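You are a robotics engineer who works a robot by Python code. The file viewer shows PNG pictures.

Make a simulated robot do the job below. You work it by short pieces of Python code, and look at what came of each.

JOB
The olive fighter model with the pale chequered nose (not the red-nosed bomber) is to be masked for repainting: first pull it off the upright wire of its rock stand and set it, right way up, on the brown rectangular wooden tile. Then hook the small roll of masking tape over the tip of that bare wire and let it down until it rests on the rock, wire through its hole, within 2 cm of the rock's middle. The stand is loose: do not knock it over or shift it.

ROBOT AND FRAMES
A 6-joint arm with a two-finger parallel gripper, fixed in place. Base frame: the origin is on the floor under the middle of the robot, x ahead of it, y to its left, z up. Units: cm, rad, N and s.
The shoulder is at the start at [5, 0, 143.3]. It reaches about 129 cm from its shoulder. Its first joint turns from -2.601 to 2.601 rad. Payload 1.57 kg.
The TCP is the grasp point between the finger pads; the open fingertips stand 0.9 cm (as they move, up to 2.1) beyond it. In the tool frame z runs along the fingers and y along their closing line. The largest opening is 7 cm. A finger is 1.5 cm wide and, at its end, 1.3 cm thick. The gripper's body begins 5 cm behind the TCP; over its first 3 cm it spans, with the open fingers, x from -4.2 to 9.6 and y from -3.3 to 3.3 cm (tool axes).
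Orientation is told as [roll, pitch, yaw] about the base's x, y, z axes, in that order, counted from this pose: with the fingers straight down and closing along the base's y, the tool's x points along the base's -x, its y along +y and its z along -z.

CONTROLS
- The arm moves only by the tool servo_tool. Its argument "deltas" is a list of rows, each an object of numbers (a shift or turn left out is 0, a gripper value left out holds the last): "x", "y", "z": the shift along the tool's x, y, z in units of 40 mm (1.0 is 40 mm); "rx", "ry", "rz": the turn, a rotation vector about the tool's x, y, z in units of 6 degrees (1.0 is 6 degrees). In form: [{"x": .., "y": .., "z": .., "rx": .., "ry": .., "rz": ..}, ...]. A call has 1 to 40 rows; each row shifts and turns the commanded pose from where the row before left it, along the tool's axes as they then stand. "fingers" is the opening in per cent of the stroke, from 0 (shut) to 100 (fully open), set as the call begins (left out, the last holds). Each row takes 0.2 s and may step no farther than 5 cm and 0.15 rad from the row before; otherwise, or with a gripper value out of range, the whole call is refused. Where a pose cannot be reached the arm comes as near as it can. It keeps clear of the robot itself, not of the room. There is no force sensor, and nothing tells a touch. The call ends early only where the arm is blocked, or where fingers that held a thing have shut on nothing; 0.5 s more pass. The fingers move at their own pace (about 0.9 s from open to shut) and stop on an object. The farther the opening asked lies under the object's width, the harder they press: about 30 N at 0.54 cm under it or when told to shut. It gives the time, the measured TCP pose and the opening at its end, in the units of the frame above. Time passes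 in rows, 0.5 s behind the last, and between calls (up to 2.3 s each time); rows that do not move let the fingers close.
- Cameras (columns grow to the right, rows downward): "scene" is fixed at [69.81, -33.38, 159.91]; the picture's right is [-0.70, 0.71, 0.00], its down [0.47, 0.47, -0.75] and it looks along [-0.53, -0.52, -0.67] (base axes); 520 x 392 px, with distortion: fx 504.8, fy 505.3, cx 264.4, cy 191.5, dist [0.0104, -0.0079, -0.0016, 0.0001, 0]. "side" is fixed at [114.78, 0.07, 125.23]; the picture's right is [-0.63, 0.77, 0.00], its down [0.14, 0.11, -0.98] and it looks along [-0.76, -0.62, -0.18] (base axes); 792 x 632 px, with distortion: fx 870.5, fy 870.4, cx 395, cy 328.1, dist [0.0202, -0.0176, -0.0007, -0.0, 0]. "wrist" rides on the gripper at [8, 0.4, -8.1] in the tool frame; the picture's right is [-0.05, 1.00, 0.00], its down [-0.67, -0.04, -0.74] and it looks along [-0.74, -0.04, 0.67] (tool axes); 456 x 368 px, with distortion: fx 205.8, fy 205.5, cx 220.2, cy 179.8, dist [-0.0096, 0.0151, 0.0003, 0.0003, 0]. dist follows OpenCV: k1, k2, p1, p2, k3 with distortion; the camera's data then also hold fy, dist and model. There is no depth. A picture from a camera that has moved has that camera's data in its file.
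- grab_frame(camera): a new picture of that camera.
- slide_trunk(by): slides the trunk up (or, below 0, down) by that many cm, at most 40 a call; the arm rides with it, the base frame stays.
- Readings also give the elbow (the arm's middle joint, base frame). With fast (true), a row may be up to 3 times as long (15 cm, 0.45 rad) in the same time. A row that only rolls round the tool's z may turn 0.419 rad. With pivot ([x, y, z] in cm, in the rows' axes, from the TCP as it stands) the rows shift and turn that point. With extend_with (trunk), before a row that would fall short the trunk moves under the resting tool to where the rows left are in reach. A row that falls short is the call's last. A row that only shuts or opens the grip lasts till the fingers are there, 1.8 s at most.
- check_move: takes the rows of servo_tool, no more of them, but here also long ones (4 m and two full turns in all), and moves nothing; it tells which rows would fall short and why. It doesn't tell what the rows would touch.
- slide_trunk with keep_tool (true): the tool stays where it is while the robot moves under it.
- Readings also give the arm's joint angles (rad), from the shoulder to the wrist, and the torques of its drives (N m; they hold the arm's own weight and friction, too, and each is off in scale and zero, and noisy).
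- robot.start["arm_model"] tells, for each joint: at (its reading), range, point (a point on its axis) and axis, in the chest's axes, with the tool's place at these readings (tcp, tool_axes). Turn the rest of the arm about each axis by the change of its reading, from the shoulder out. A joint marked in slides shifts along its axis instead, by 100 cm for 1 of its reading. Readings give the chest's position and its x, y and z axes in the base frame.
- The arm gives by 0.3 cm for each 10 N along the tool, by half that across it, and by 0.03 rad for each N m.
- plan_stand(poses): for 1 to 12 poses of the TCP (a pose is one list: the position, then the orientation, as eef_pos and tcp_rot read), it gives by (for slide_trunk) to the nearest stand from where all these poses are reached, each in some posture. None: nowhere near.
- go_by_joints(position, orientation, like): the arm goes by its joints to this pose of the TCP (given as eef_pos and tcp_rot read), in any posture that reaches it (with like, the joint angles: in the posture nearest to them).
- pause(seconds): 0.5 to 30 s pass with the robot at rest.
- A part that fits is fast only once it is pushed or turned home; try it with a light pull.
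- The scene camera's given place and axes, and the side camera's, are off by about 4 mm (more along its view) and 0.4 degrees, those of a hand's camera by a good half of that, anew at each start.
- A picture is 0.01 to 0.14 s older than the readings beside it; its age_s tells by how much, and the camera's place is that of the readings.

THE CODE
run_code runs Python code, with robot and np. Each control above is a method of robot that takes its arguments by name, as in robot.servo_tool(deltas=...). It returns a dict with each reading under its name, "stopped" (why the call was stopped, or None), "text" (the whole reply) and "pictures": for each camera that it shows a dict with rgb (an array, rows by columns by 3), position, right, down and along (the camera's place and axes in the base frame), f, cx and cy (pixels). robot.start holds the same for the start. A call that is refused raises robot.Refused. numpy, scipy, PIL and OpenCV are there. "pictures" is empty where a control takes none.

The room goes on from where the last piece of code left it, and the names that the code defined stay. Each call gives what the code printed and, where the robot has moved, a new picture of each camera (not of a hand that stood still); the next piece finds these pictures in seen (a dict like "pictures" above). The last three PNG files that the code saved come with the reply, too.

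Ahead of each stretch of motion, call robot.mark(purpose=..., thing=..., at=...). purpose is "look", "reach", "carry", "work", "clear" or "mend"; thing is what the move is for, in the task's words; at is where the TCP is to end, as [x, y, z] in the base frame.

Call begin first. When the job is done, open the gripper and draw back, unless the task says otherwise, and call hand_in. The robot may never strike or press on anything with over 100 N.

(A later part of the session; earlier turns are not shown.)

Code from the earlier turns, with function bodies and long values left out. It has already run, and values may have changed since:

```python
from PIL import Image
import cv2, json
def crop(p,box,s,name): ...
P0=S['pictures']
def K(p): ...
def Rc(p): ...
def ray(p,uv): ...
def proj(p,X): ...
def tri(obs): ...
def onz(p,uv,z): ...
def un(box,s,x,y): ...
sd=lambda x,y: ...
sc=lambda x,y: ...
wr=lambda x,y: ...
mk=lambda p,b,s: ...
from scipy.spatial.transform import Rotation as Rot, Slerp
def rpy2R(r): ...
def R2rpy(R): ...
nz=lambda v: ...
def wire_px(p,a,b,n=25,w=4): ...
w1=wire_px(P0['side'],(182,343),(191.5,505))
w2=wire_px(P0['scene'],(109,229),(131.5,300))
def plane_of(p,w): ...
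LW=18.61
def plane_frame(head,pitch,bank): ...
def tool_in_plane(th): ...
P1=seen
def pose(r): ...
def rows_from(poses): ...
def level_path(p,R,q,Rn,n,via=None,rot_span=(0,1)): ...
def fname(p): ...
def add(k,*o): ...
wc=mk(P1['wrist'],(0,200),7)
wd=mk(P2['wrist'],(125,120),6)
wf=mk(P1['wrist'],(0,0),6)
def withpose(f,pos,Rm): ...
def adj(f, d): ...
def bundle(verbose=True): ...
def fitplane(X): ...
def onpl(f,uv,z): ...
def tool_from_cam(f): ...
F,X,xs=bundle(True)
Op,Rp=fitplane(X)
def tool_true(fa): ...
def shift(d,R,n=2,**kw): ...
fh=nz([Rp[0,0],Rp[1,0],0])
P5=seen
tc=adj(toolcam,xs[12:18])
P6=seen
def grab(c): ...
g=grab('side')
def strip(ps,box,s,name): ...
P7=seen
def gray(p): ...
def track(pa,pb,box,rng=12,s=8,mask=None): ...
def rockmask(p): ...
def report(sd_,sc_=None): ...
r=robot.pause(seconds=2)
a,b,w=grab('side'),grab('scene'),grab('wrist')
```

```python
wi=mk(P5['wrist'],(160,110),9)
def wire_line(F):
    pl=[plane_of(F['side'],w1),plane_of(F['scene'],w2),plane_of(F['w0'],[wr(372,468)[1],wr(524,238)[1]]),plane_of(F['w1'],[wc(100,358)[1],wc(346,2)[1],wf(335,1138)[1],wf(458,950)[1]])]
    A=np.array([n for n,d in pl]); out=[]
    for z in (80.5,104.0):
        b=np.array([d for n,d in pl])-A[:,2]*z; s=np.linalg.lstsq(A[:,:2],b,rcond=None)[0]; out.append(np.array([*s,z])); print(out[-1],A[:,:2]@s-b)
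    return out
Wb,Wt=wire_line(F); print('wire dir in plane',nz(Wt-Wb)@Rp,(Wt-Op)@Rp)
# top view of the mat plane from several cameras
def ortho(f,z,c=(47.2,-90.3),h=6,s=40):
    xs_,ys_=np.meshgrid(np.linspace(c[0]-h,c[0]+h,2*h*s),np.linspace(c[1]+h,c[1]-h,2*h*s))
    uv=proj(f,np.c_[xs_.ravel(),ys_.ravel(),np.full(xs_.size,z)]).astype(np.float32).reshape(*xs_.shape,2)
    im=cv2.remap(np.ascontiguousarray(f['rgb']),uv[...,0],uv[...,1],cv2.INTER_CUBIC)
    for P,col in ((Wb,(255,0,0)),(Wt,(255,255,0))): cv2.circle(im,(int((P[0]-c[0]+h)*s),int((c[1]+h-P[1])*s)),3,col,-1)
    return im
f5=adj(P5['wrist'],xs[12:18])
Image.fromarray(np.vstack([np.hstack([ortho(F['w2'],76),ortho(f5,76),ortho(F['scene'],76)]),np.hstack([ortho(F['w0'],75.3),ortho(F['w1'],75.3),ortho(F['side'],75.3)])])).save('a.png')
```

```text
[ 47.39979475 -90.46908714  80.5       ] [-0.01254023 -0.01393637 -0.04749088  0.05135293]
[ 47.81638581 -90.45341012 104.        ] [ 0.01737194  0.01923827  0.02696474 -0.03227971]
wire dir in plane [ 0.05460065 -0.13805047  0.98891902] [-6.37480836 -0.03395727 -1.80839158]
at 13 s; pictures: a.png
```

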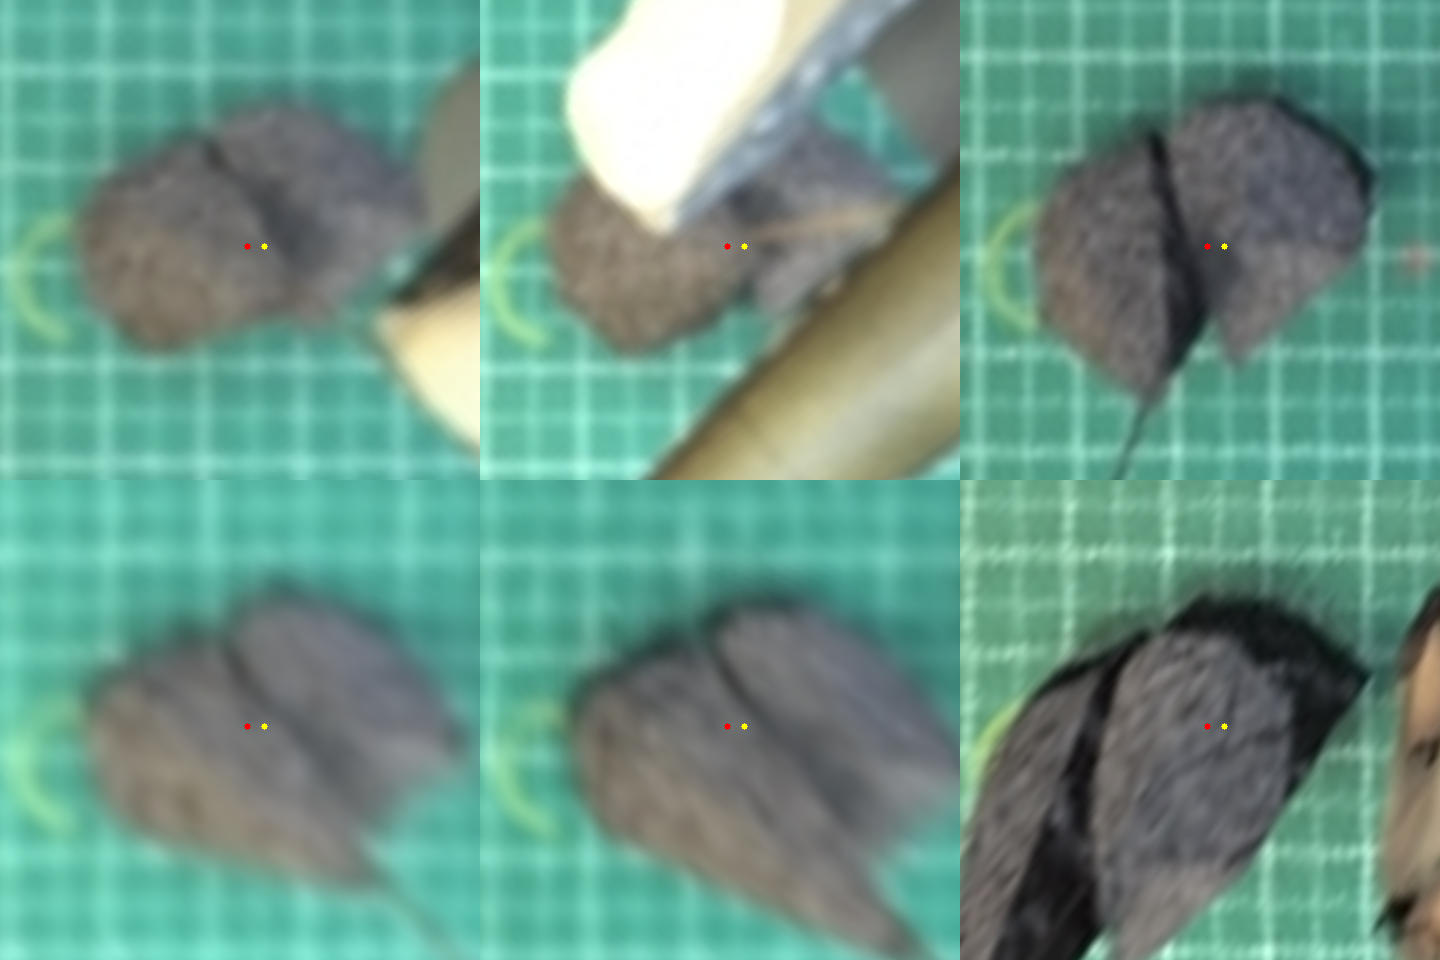

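```python
robot.mark(purpose='work',thing='olive fighter model, off the upright wire',at=[45.5,-90.9,106.9])
r=robot.slide_trunk(by=-0.4)
def cur():
    w=grab('wrist'); p,R=tool_from_cam(w); p2,R2=pose(r)
    return (p+p2)/2,Rot.from_matrix([R,R2]).mean().as_matrix()
def about(p,R,c,rv):
    Q=Rot.from_rotvec(rv).as_matrix(); return np.array(c)+Q@(p-np.array(c)),Q@R
p,R=cur(); pbase,Rbase=p,R
C=np.array([47.2,-90.1,77.2])
rv=np.cross([0,0,1],[-0.62,0.3,0])/27.0
q,Rn=about(p,R,C,rv)
path=level_path(p,R,q,Rn,3); print(p,q,path[-1][0])
r=robot.servo_tool(deltas=rows_from(path)); print(r['text'])
a,b,w=grab('side'),grab('scene'),grab('wrist'); report(a,b)
strip([P6['side'],P7['side'],a],(165,490,230,570),6,'a.png')
strip([P6['side'],P7['side'],a],(150,290,215,370),6,'b.png')
```

```text
[ 46.24455718 -91.32215983 106.78637228] [ 45.56533608 -90.99350446 106.76838673] [ 45.56533608 -90.99350446 106.73235794]
t: 14.2
eef_pos: [45.69, -90.81, 106.64]
tcp_rot: [-0.177, 0.557, 0.615]
width: 1.64
joint angles: [1.056, 0.0, 0.246, 0.223, -0.539, -1.342, -1.658]
joint torques: [-0.39, 0.09, 0.36, 0.25, -0.75, 0.36, 0.01]
elbow: [47.03, -74.1, 122.63]
joints allow a turn about the tool's z of: [4.538, -1.222]
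trunk travel left (down, up): [-71.8, 25.2]
chest position: [0.01, 0.06, 122.32]
chest axes: [[1.0, 0.0, -0.0001], [0.0, 1.0, 0.0002], [0.0001, -0.0002, 1.0]]
side rock [-0.25  -2.125] plane [ 5.75 -2.75] scene rock [-0.875 -1.5  ] plane [ 4.125 -1.375]
at 14 s; pictures: scene, wrist, side, a.png, b.png
```

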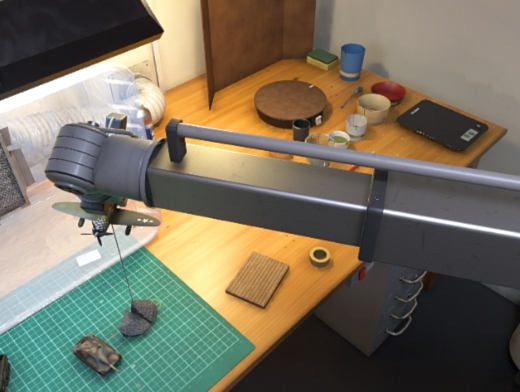

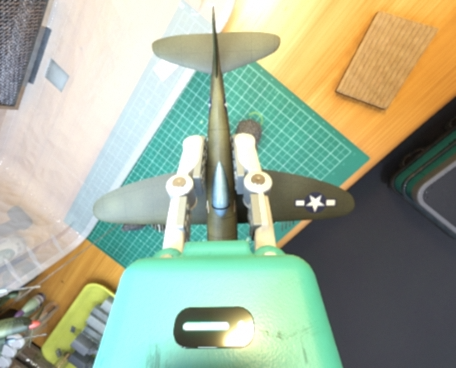

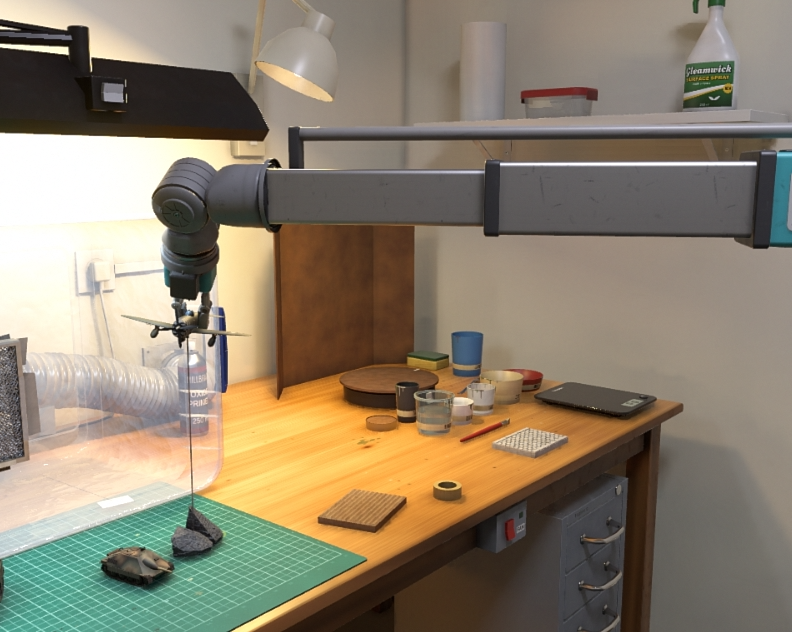

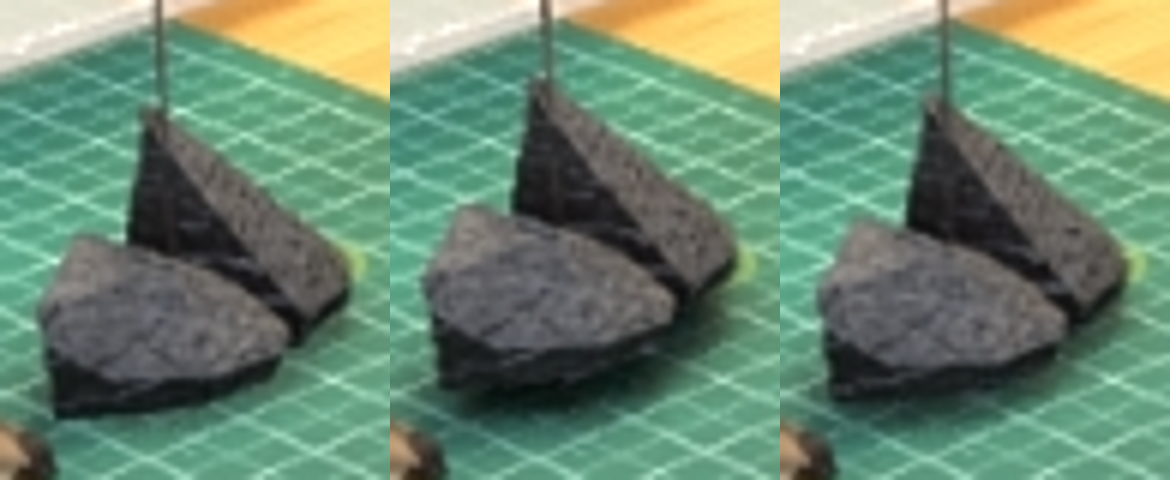

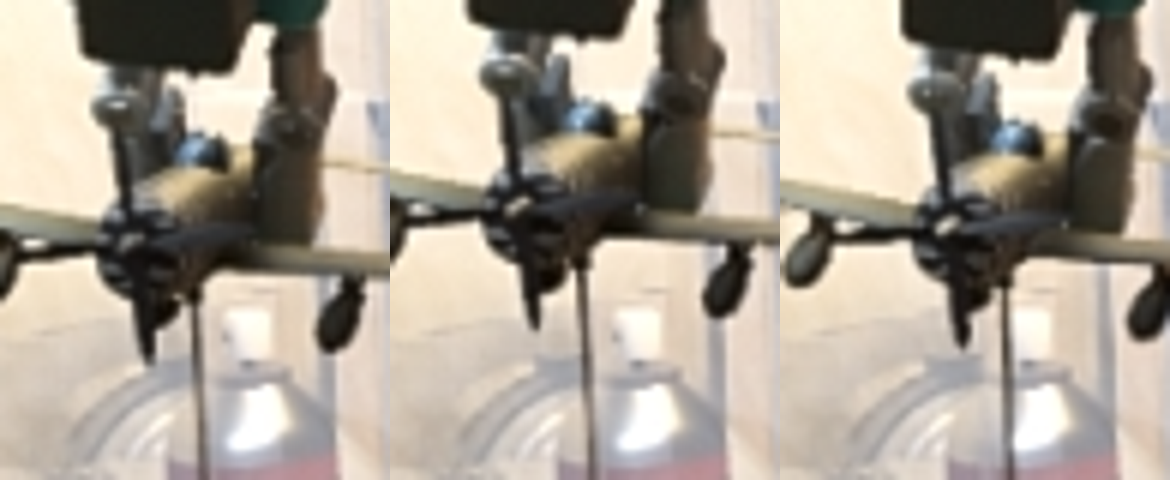

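```python
P8=seen
def rel(poses,**kw):
    global r
    r=robot.servo_tool(deltas=rows_from(poses),**kw); return r
rel(path[::-1])
r=robot.slide_trunk(by=-0.33)
a0,b0,w0_=grab('side'),grab('scene'),grab('wrist'); report(a0,b0); print(r['text'])
p,R=cur()
ax=nz(Wt-Wb)
tw=[about(p,R,Wt,ax*np.radians(t)) for t in (0,2,5,8)]
print([(q-LW*Q[:,2]).round(2) for q,Q in tw])
rel(tw); print(r['text'])
a,b,w=grab('side'),grab('scene'),grab('wrist'); report(a,b)
strip([P6['side'],a0,a],(165,490,230,570),6,'a.png')
strip([P6['scene'],b0,b],(110,285,170,345),7,'b.png')
```

```text
side rock [-1.5  -0.25] plane [-0.5   -0.375] scene rock [-1.125 -0.25 ] plane [-0.5  0. ]
t: 15.8
eef_pos: [46.38, -91.28, 106.44]
tcp_rot: [-0.151, 0.56, 0.628]
width: 1.64
joint angles: [1.051, 0.0, 0.251, 0.229, -0.545, -1.365, -1.663]
joint torques: [-0.06, 0.05, -0.3, -0.18, -0.76, 0.21, 0.01]
elbow: [47.77, -74.37, 122.39]
trunk travel left (down, up): [-71.5, 25.5]
chest position: [0.06, -0.03, 122.11]
chest axes: [[1.0, 0.0, -0.0002], [0.0, 1.0, 0.0002], [0.0002, -0.0002, 1.0]]
[array([ 52.57, -83.26, 122.11]), array([ 52.32, -83.11, 122.11]), array([ 51.93, -82.9 , 122.12]), array([ 51.53, -82.71, 122.13])]
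t: 16.6
eef_pos: [46.46, -91.37, 106.56]
tcp_rot: [-0.147, 0.559, 0.766]
width: 1.64
joint angles: [1.058, 0.0, 0.246, 0.223, -0.513, -1.297, -1.791]
joint torques: [0.1, 0.05, 0.58, 0.51, -0.68, 0.51, 0.01]
elbow: [46.57, -74.03, 122.01]
joints allow a turn about the tool's z of: [4.712, -1.222]
trunk travel left (down, up): [-71.5, 25.5]
chest position: [0.04, -0.03, 122.12]
chest axes: [[1.0, 0.0, 0.0], [0.0, 1.0, 0.0001], [0.0, -0.0001, 1.0]]
side rock [-0.875 -0.5  ] plane [1.625 0.125] scene rock [-0.375 -0.25 ] plane [ 1.625 -3.   ]
at 17 s; pictures: scene, wrist, side, a.png, b.png
```

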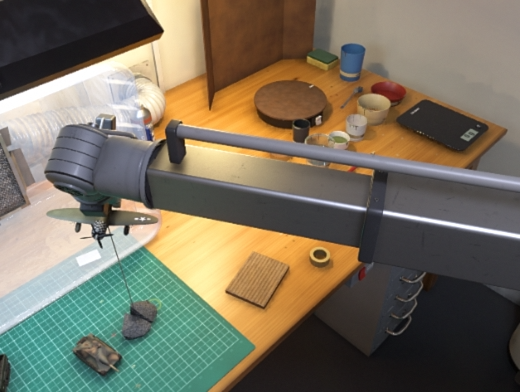

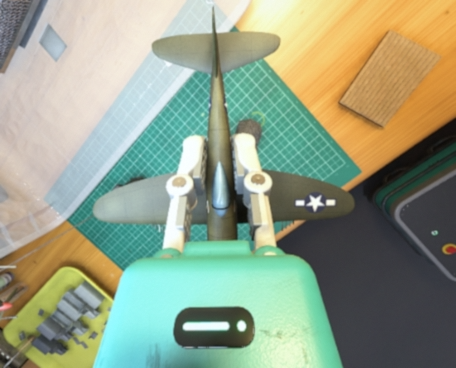

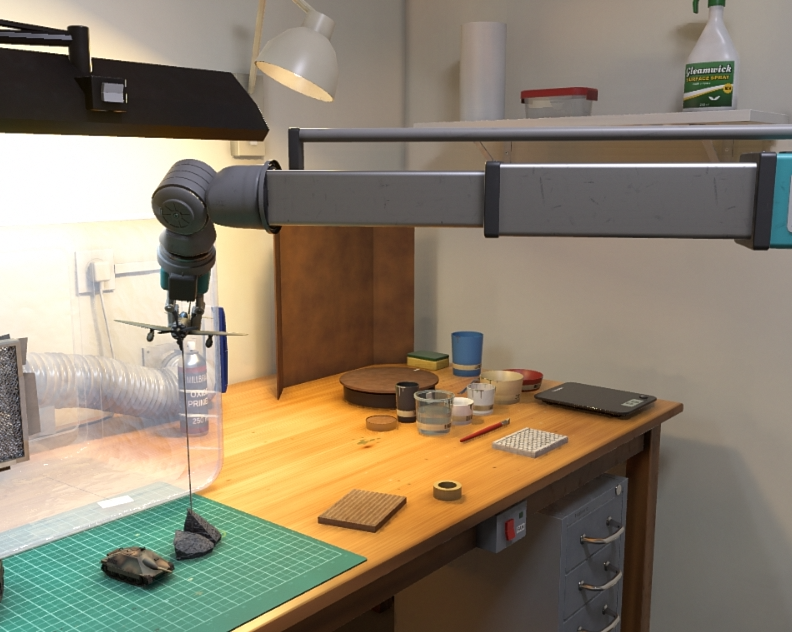

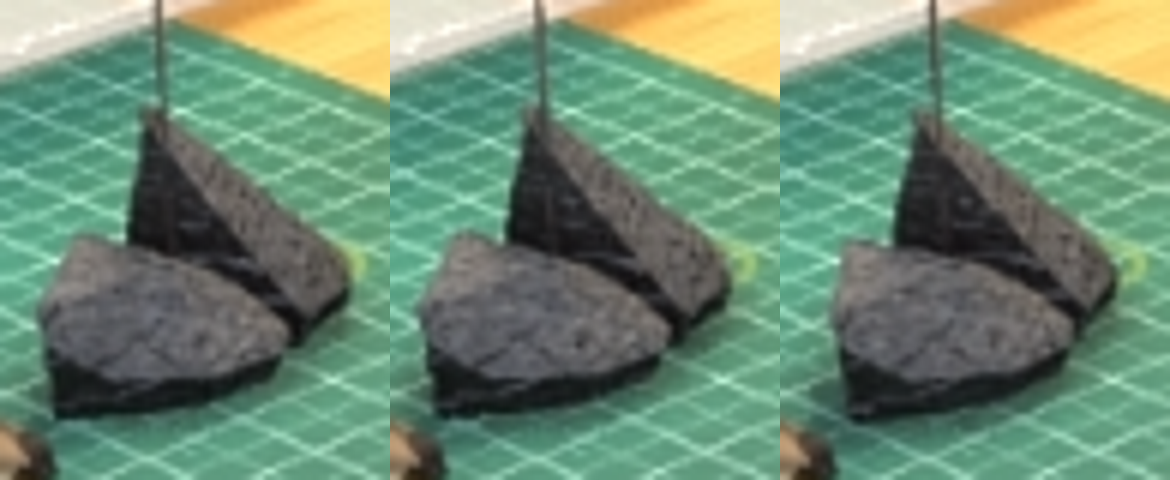

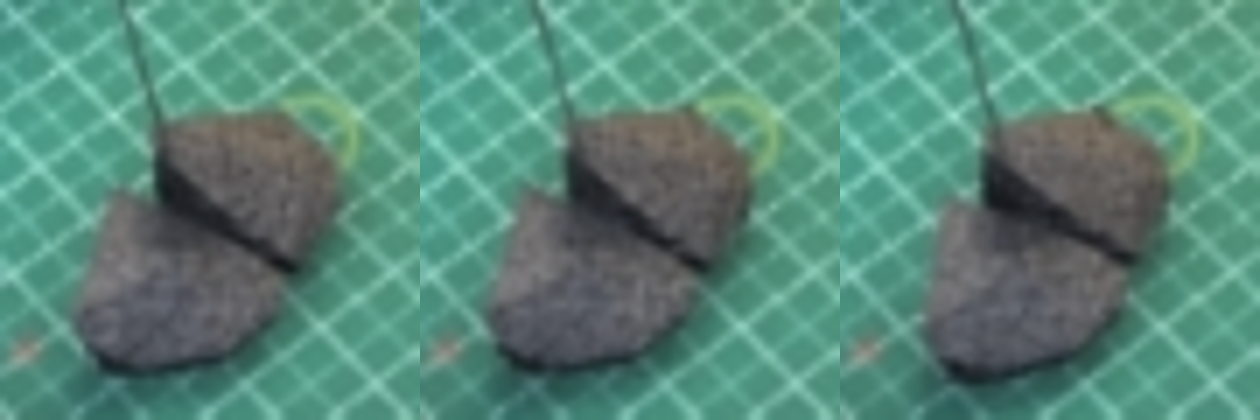

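```python
P9=seen
r=robot.slide_trunk(by=-0.15); print(r['text'])
a0,b0,w0_=grab('side'),grab('scene'),grab('wrist'); report(a0,b0)
rel(tw[::-1]); print(r['text'])
a,b,w=grab('side'),grab('scene'),grab('wrist'); report(a,b)
strip([P6['side'],a0,a],(165,490,230,570),6,'a.png')
strip([P6['scene'],b0,b],(110,285,170,345),7,'b.png')
strip([P6['wrist'],w0_,w],(140,0,300,240),3,'c.png')
```

```text
t: 17.1
eef_pos: [46.46, -91.37, 106.51]
tcp_rot: [-0.147, 0.561, 0.763]
width: 1.64
joint angles: [1.056, 0.0, 0.246, 0.223, -0.515, -1.295, -1.791]
joint torques: [-0.52, 0.03, -0.81, -0.66, 0.06, -0.2, -0.05]
elbow: [46.71, -73.97, 122.02]
trunk travel left (down, up): [-71.3, 25.7]
chest position: [-0.04, 0.05, 122.03]
chest axes: [[1.0, 0.0, 0.0002], [0.0, 1.0, -0.0004], [-0.0002, 0.0004, 1.0]]
side rock [-0.875 -0.375] plane [2.125 0.5  ] scene rock [-0.5   -0.375] plane [ 2.125 -3.   ]
t: 18.0
eef_pos: [46.26, -91.09, 106.5]
tcp_rot: [-0.145, 0.562, 0.632]
width: 1.64
joint angles: [1.051, 0.0, 0.251, 0.229, -0.545, -1.365, -1.669]
joint torques: [-0.52, 0.07, -0.06, 0.13, -0.17, 0.07, 0.09]
elbow: [47.72, -74.4, 122.09]
joints allow a turn about the tool's z of: [4.538, -1.222]
trunk travel left (down, up): [-71.3, 25.7]
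chest position: [-0.04, 0.05, 122.01]
chest axes: [[1.0, 0.0, 0.0002], [0.0, 1.0, -0.0004], [-0.0002, 0.0004, 1.0]]
side rock [1.875 0.25 ] plane [0.875 0.25 ] scene rock [1.25 0.5 ] plane [ 0.625 -0.125]
at 18 s; pictures: scene, wrist, side, a.png, b.png, c.png
```

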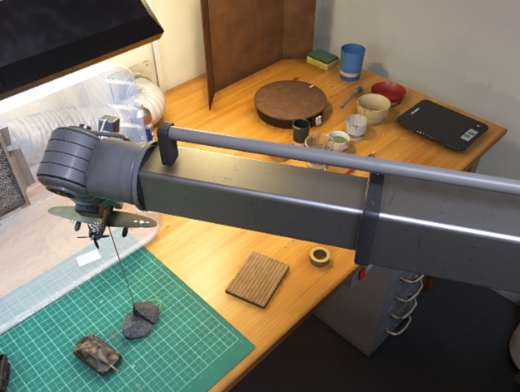

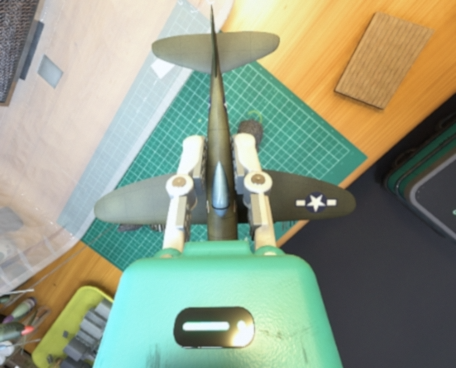

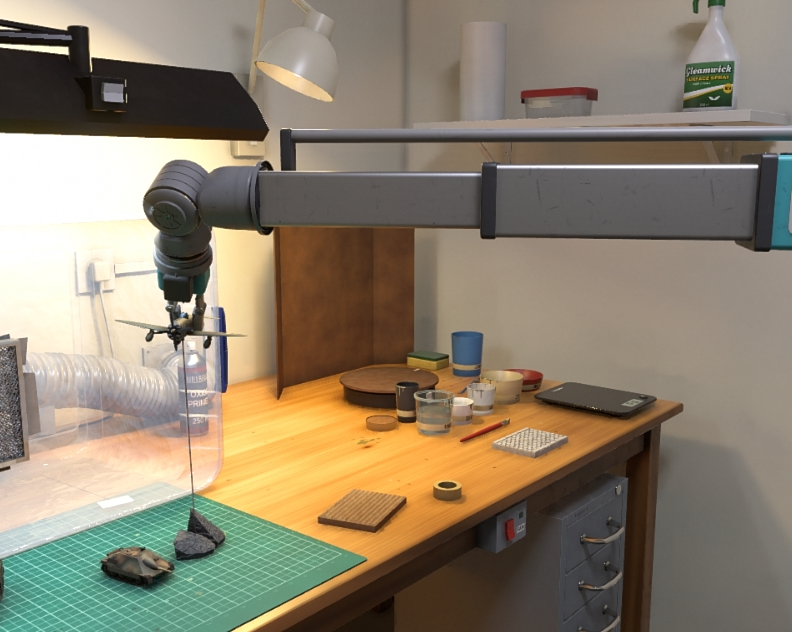

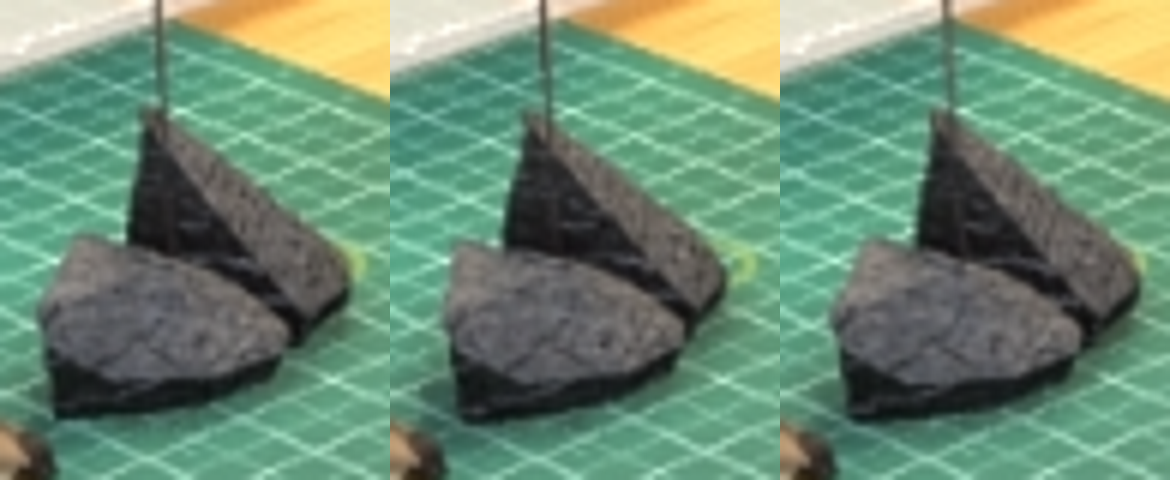

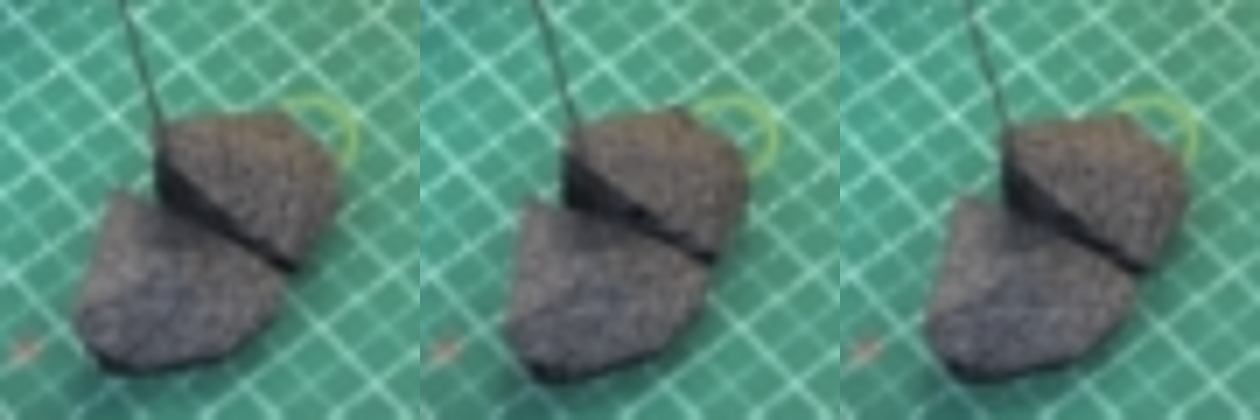

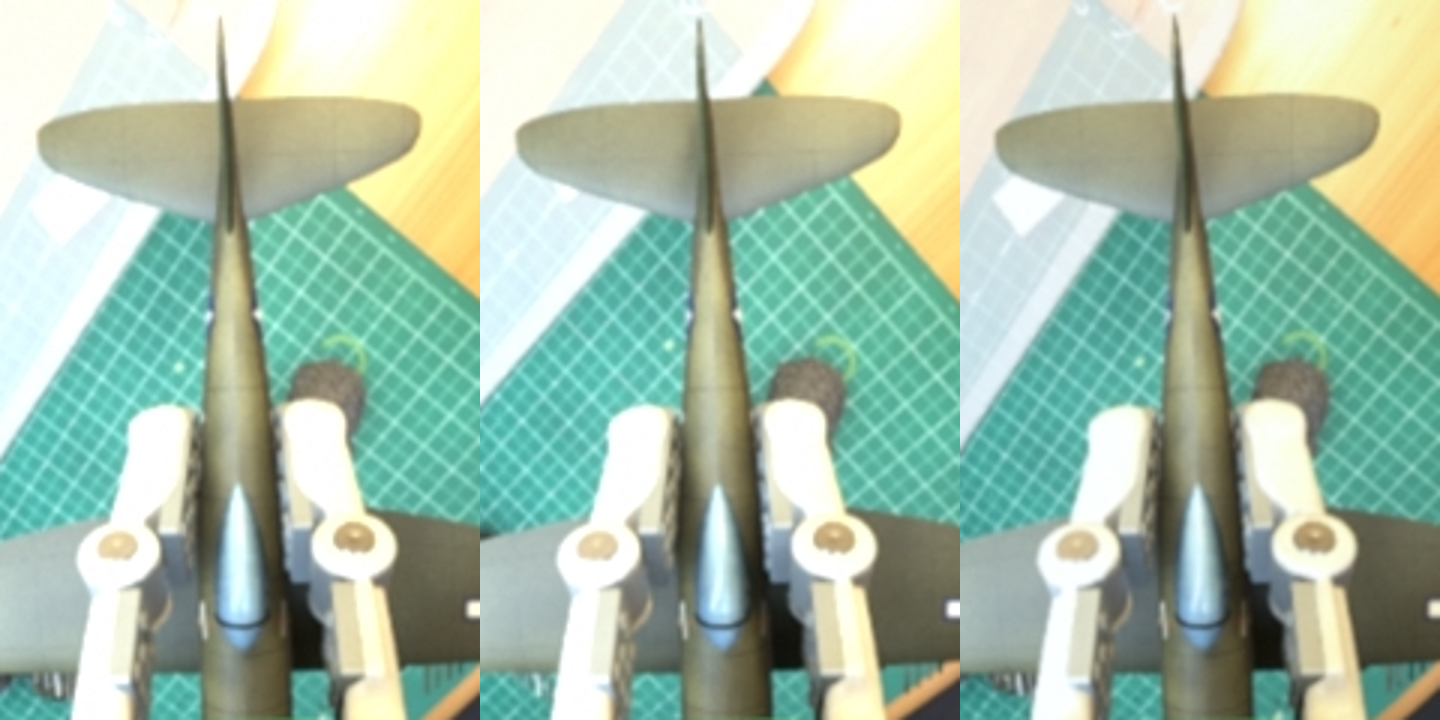

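```python
P10=seen
t0=r['t']
r=robot.slide_trunk(by=0.9); print(r['text'])
a,b,w=grab('side'),grab('scene'),grab('wrist'); report(a,b)
strip([P6['side'],P10['side'],a],(165,490,230,570),6,'a.png')
strip([P6['side'],P10['side'],a],(150,290,215,370),6,'b.png')
```

```text
t: 18.6
eef_pos: [46.32, -91.18, 107.22]
tcp_rot: [-0.149, 0.564, 0.627]
width: 1.64
joint angles: [1.049, 0.0, 0.251, 0.229, -0.546, -1.365, -1.663]
joint torques: [0.3, 0.06, 0.31, 0.2, -0.71, 0.37, -0.04]
elbow: [47.97, -74.12, 122.89]
trunk travel left (down, up): [-72.2, 24.8]
chest position: [-0.03, -0.13, 122.8]
chest axes: [[1.0, 0.0, 0.0001], [0.0, 1.0, 0.0], [-0.0001, 0.0, 1.0]]
side rock [ 0.625 -5.125] plane [-0.5   -5.875] scene rock [-0.125 -1.5  ] plane [-1.25 -3.  ]
at 19 s; pictures: scene, wrist, side, a.png, b.png
```

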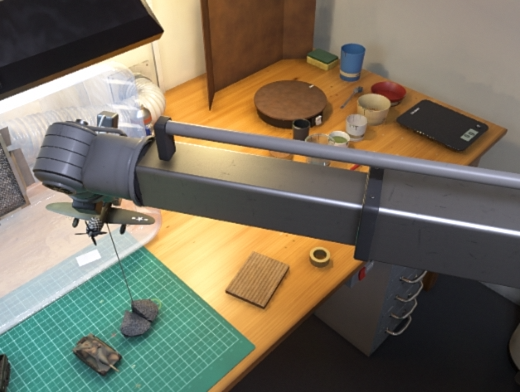

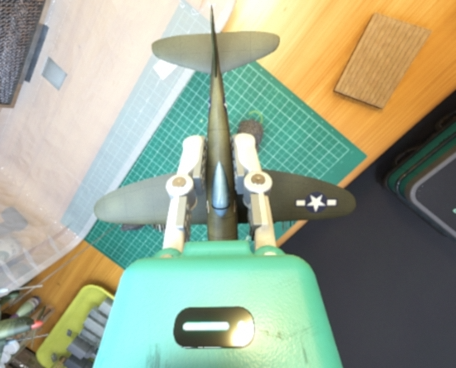

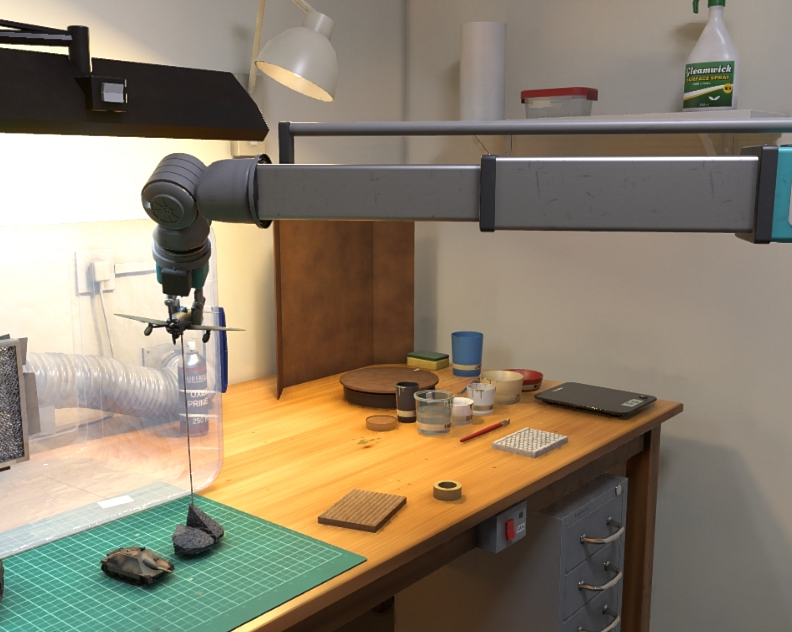

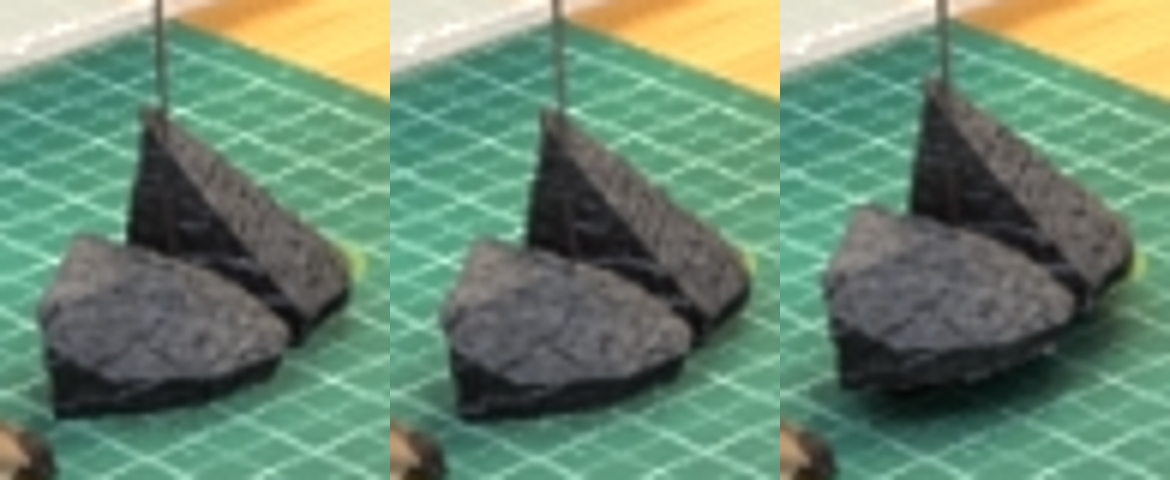

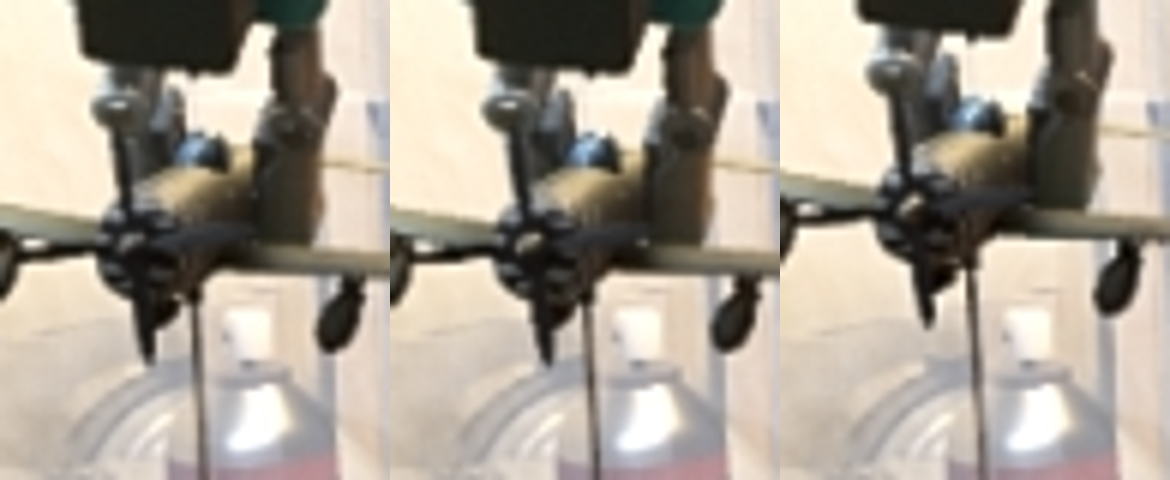

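```python
P11=seen
tq=[]
for i in range(6):
    r=robot.pause(seconds=2.5); tq.append(r['joint torques'])
    a=grab('side')
    print(r['t'],track(P11['side'],a,(172,502,228,543),mask=rockmask(P11['side']),s=16,rng=8),track(P11['side'],a,(135,312,185,340),s=16,rng=4))
print(np.array(tq)); print(np.mean(tq,0))
```

```text
21.2 [-0.375  0.125] [-0.25   0.375]
23.7 [-0.5     0.0625] [-0.375   0.4375]
26.2 [-0.5  0. ] [-0.375  0.5  ]
28.7 [-0.5    -0.0625] [-0.375   0.5625]
31.2 [-0.5   -0.125] [-0.375  0.625]
33.7 [-0.5    -0.1875] [-0.375  0.625]
[[ 0.14  0.07 -0.02 -0.06 -0.83  0.29 -0.01]
 [ 0.1   0.06  0.   -0.03 -0.84  0.29  0.  ]
 [ 0.06  0.06  0.05  0.27 -0.82  0.29  0.  ]
 [ 0.07  0.09  0.   -0.13 -0.82  0.29  0.  ]
 [ 0.07  0.07 -0.01 -0.05 -0.84  0.3   0.  ]
 [ 0.09  0.06 -0.05 -0.16 -0.82  0.3   0.  ]]
[ 0.08833333  0.06833333 -0.005      -0.02666667 -0.82833333  0.29333333 -0.00166667]
at 34 s; pictures: scene, wrist, side
```

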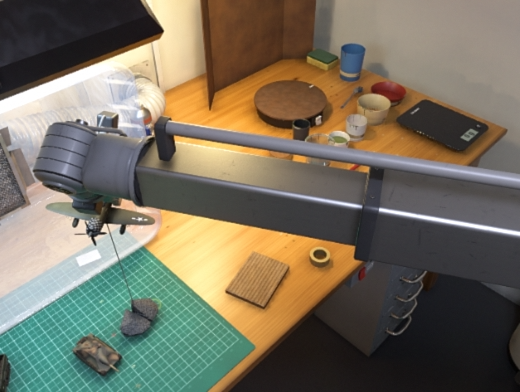

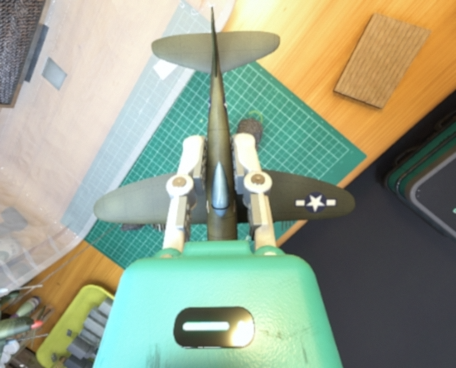

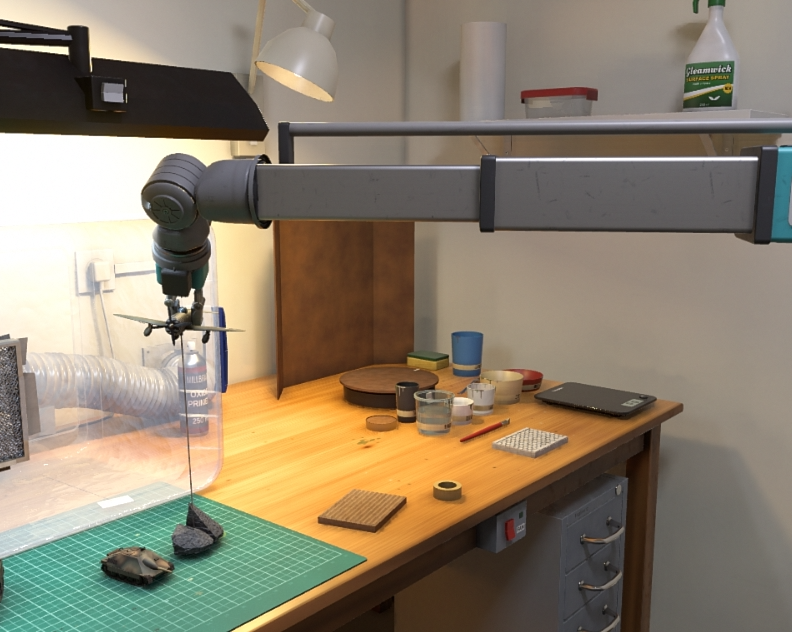

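```python
r=robot.slide_trunk(by=-0.74); print(r['joint torques'])
a0,b0=grab('side'),grab('scene'); report(a0,b0)
p,R=cur()
def rock_seq(angles,axis,c): return [about(p,R,c,axis*np.radians(t)) for t in angles]
rel(rock_seq([0,0.6,1.2],fh,Wt)); print(r['joint torques'],r['tcp_rot'],r['stopped'])
a1,b1=grab('side'),grab('scene'); report(a1,b1)
rel(rock_seq([1.2,0.4,-0.4,-1.2],fh,Wt)); print(r['joint torques'],r['tcp_rot'],r['stopped'])
a2,b2=grab('side'),grab('scene'); report(a2,b2)
rel(rock_seq([-1.2,-0.6,0],fh,Wt)); print(r['joint torques'],r['tcp_rot'],r['stopped'])
a3,b3=grab('side'),grab('scene'); report(a3,b3)
r=robot.slide_trunk(by=0.45); print(r['text'])
a,b,w=grab('side'),grab('scene'),grab('wrist'); report(a,b)
strip([a0,a1,a2,a],(165,490,230,570),5,'a.png')
strip([a0,a1,a2,a],(150,290,215,370),5,'b.png')
```

```text
[0.32, 0.08, -0.36, 0.16, -0.77, 0.33, -0.05]
side rock [ 0.25 -0.5 ] plane [-0.5    0.125] scene rock [ 0.375 -0.375] plane [-0.25   0.125]
[-0.62, 0.09, 0.12, 0.08, -0.77, 0.07, -0.1] [-0.129, 0.564, 0.639] None
side rock [ 1.75  -0.625] plane [-1.5   0.25] scene rock [ 1.125 -0.5  ] plane [-1.25  -0.375]
[0.36, 0.03, -0.2, 0.25, -0.75, 0.38, 0.03] [-0.172, 0.563, 0.616] None
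side rock [-4.25  -1.375] plane [-0.125 -0.875] scene rock [-2.875 -1.5  ] plane [-0.125  0.25 ]
[-0.32, 0.07, -0.12, -0.01, -0.89, 0.2, -0.02] [-0.154, 0.566, 0.626] None
side rock [-2.875 -0.625] plane [-0.875 -0.125] scene rock [-2.   -0.75] plane [-0.625  0.625]
t: 37.7
eef_pos: [46.48, -91.3, 106.88]
tcp_rot: [-0.154, 0.566, 0.626]
width: 1.64
joint angles: [1.049, 0.0, 0.251, 0.229, -0.548, -1.361, -1.662]
joint torques: [0.35, 0.1, 0.1, 0.15, -0.8, 0.22, -0.01]
elbow: [47.87, -74.42, 122.16]
trunk travel left (down, up): [-72.0, 25.0]
chest position: [-0.04, -0.01, 122.52]
chest axes: [[1.0, 0.0, -0.0002], [0.0, 1.0, 0.0002], [0.0002, -0.0002, 1.0]]
side rock [-3.125 -3.75 ] plane [-1.25  -3.625] scene rock [-2.375 -2.125] plane [-1.375 -1.625]
at 38 s; pictures: scene, wrist, side, a.png, b.png
```

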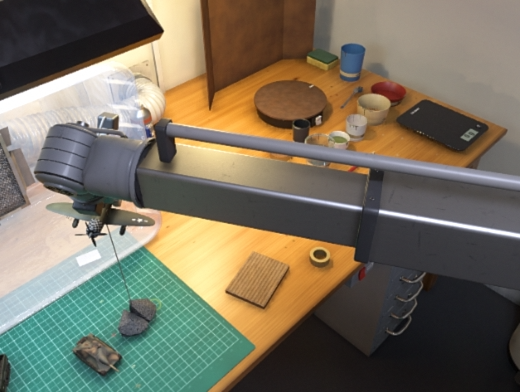

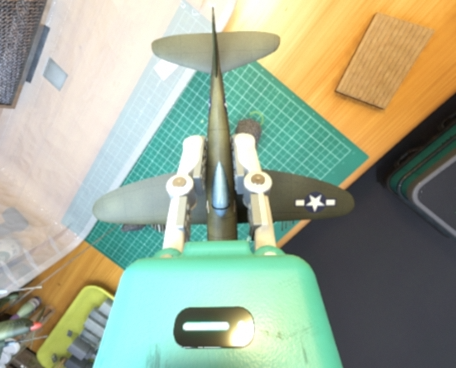

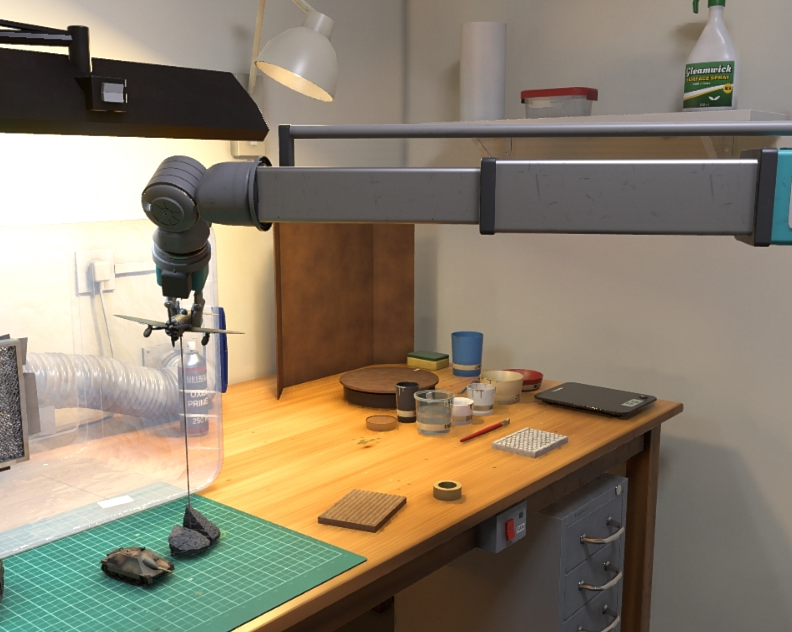

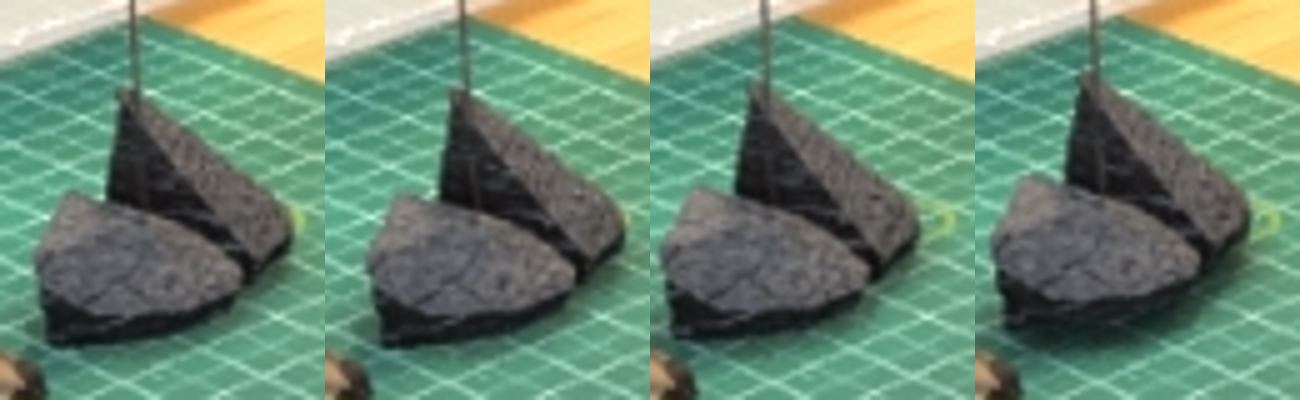

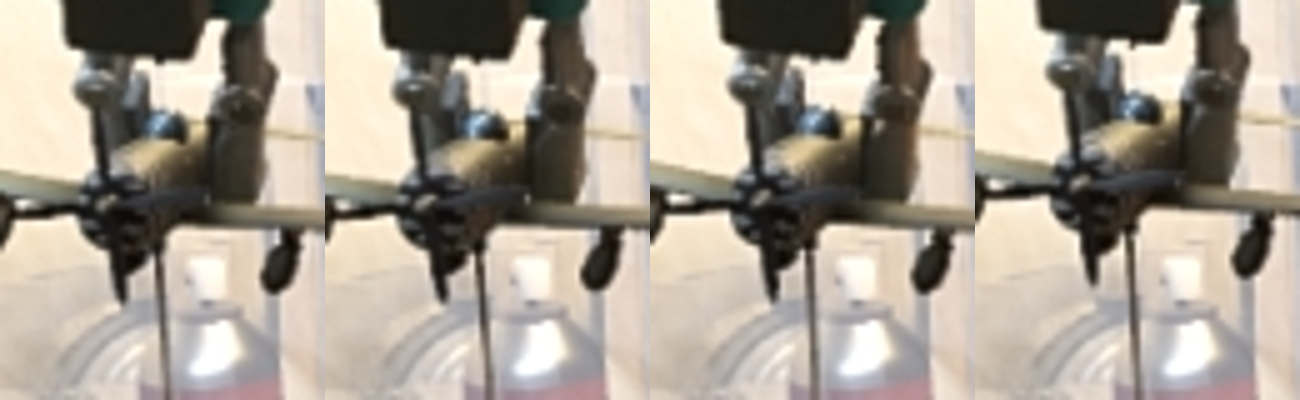

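```python
P12=seen
def gam(p,g): return {'rgb':np.clip((p['rgb']/255.)**g*255,0,255).astype(np.uint8)}
crop(gam(P12['wrist'],1.8),(150,120,290,265),8,'a.png')
crop(gam(P1['side'],0.6),(450,205,570,335),8,'b.png')
crop(gam(P1['scene'],0.6),(325,180,425,270),11,'c.png')
def onx(uv,x):
    o,d=ray(tc,uv); return (o+d*(x-o[0])/d[0]).round(2)
for n,uv,x in [('pinL',(150,402),1.2),('pinR',(981,372),1.2),('knuck in',(243,410),1.1),('link top in',(228,470),.7),('link bot in',(265,632),.7),('link top inR',(903,448),.7),('link bot inR',(860,615),.7),('baseL',(245,820),1.4),('baseR',(872,803),1.4),('pad in',(281,380),.75),('pad out',(246,378),.75)]:
    print(n,onx(wd(*uv)[1],x))
```

```text
pinL [ 1.2  -2.94 -2.43]
pinR [ 1.2   2.96 -2.42]
knuck in [ 1.1  -2.28 -2.45]
link top in [ 0.7  -2.46 -2.68]
link bot in [ 0.7  -1.96 -4.03]
link top inR [ 0.7   2.45 -2.69]
link bot inR [ 0.7   1.93 -4.03]
baseL [ 1.4  -1.64 -5.56]
baseR [ 1.4   1.67 -5.54]
pad in [ 0.75 -2.18 -1.87]
pad out [ 0.75 -2.46 -1.83]
at 38 s; pictures: a.png, b.png, c.png
```

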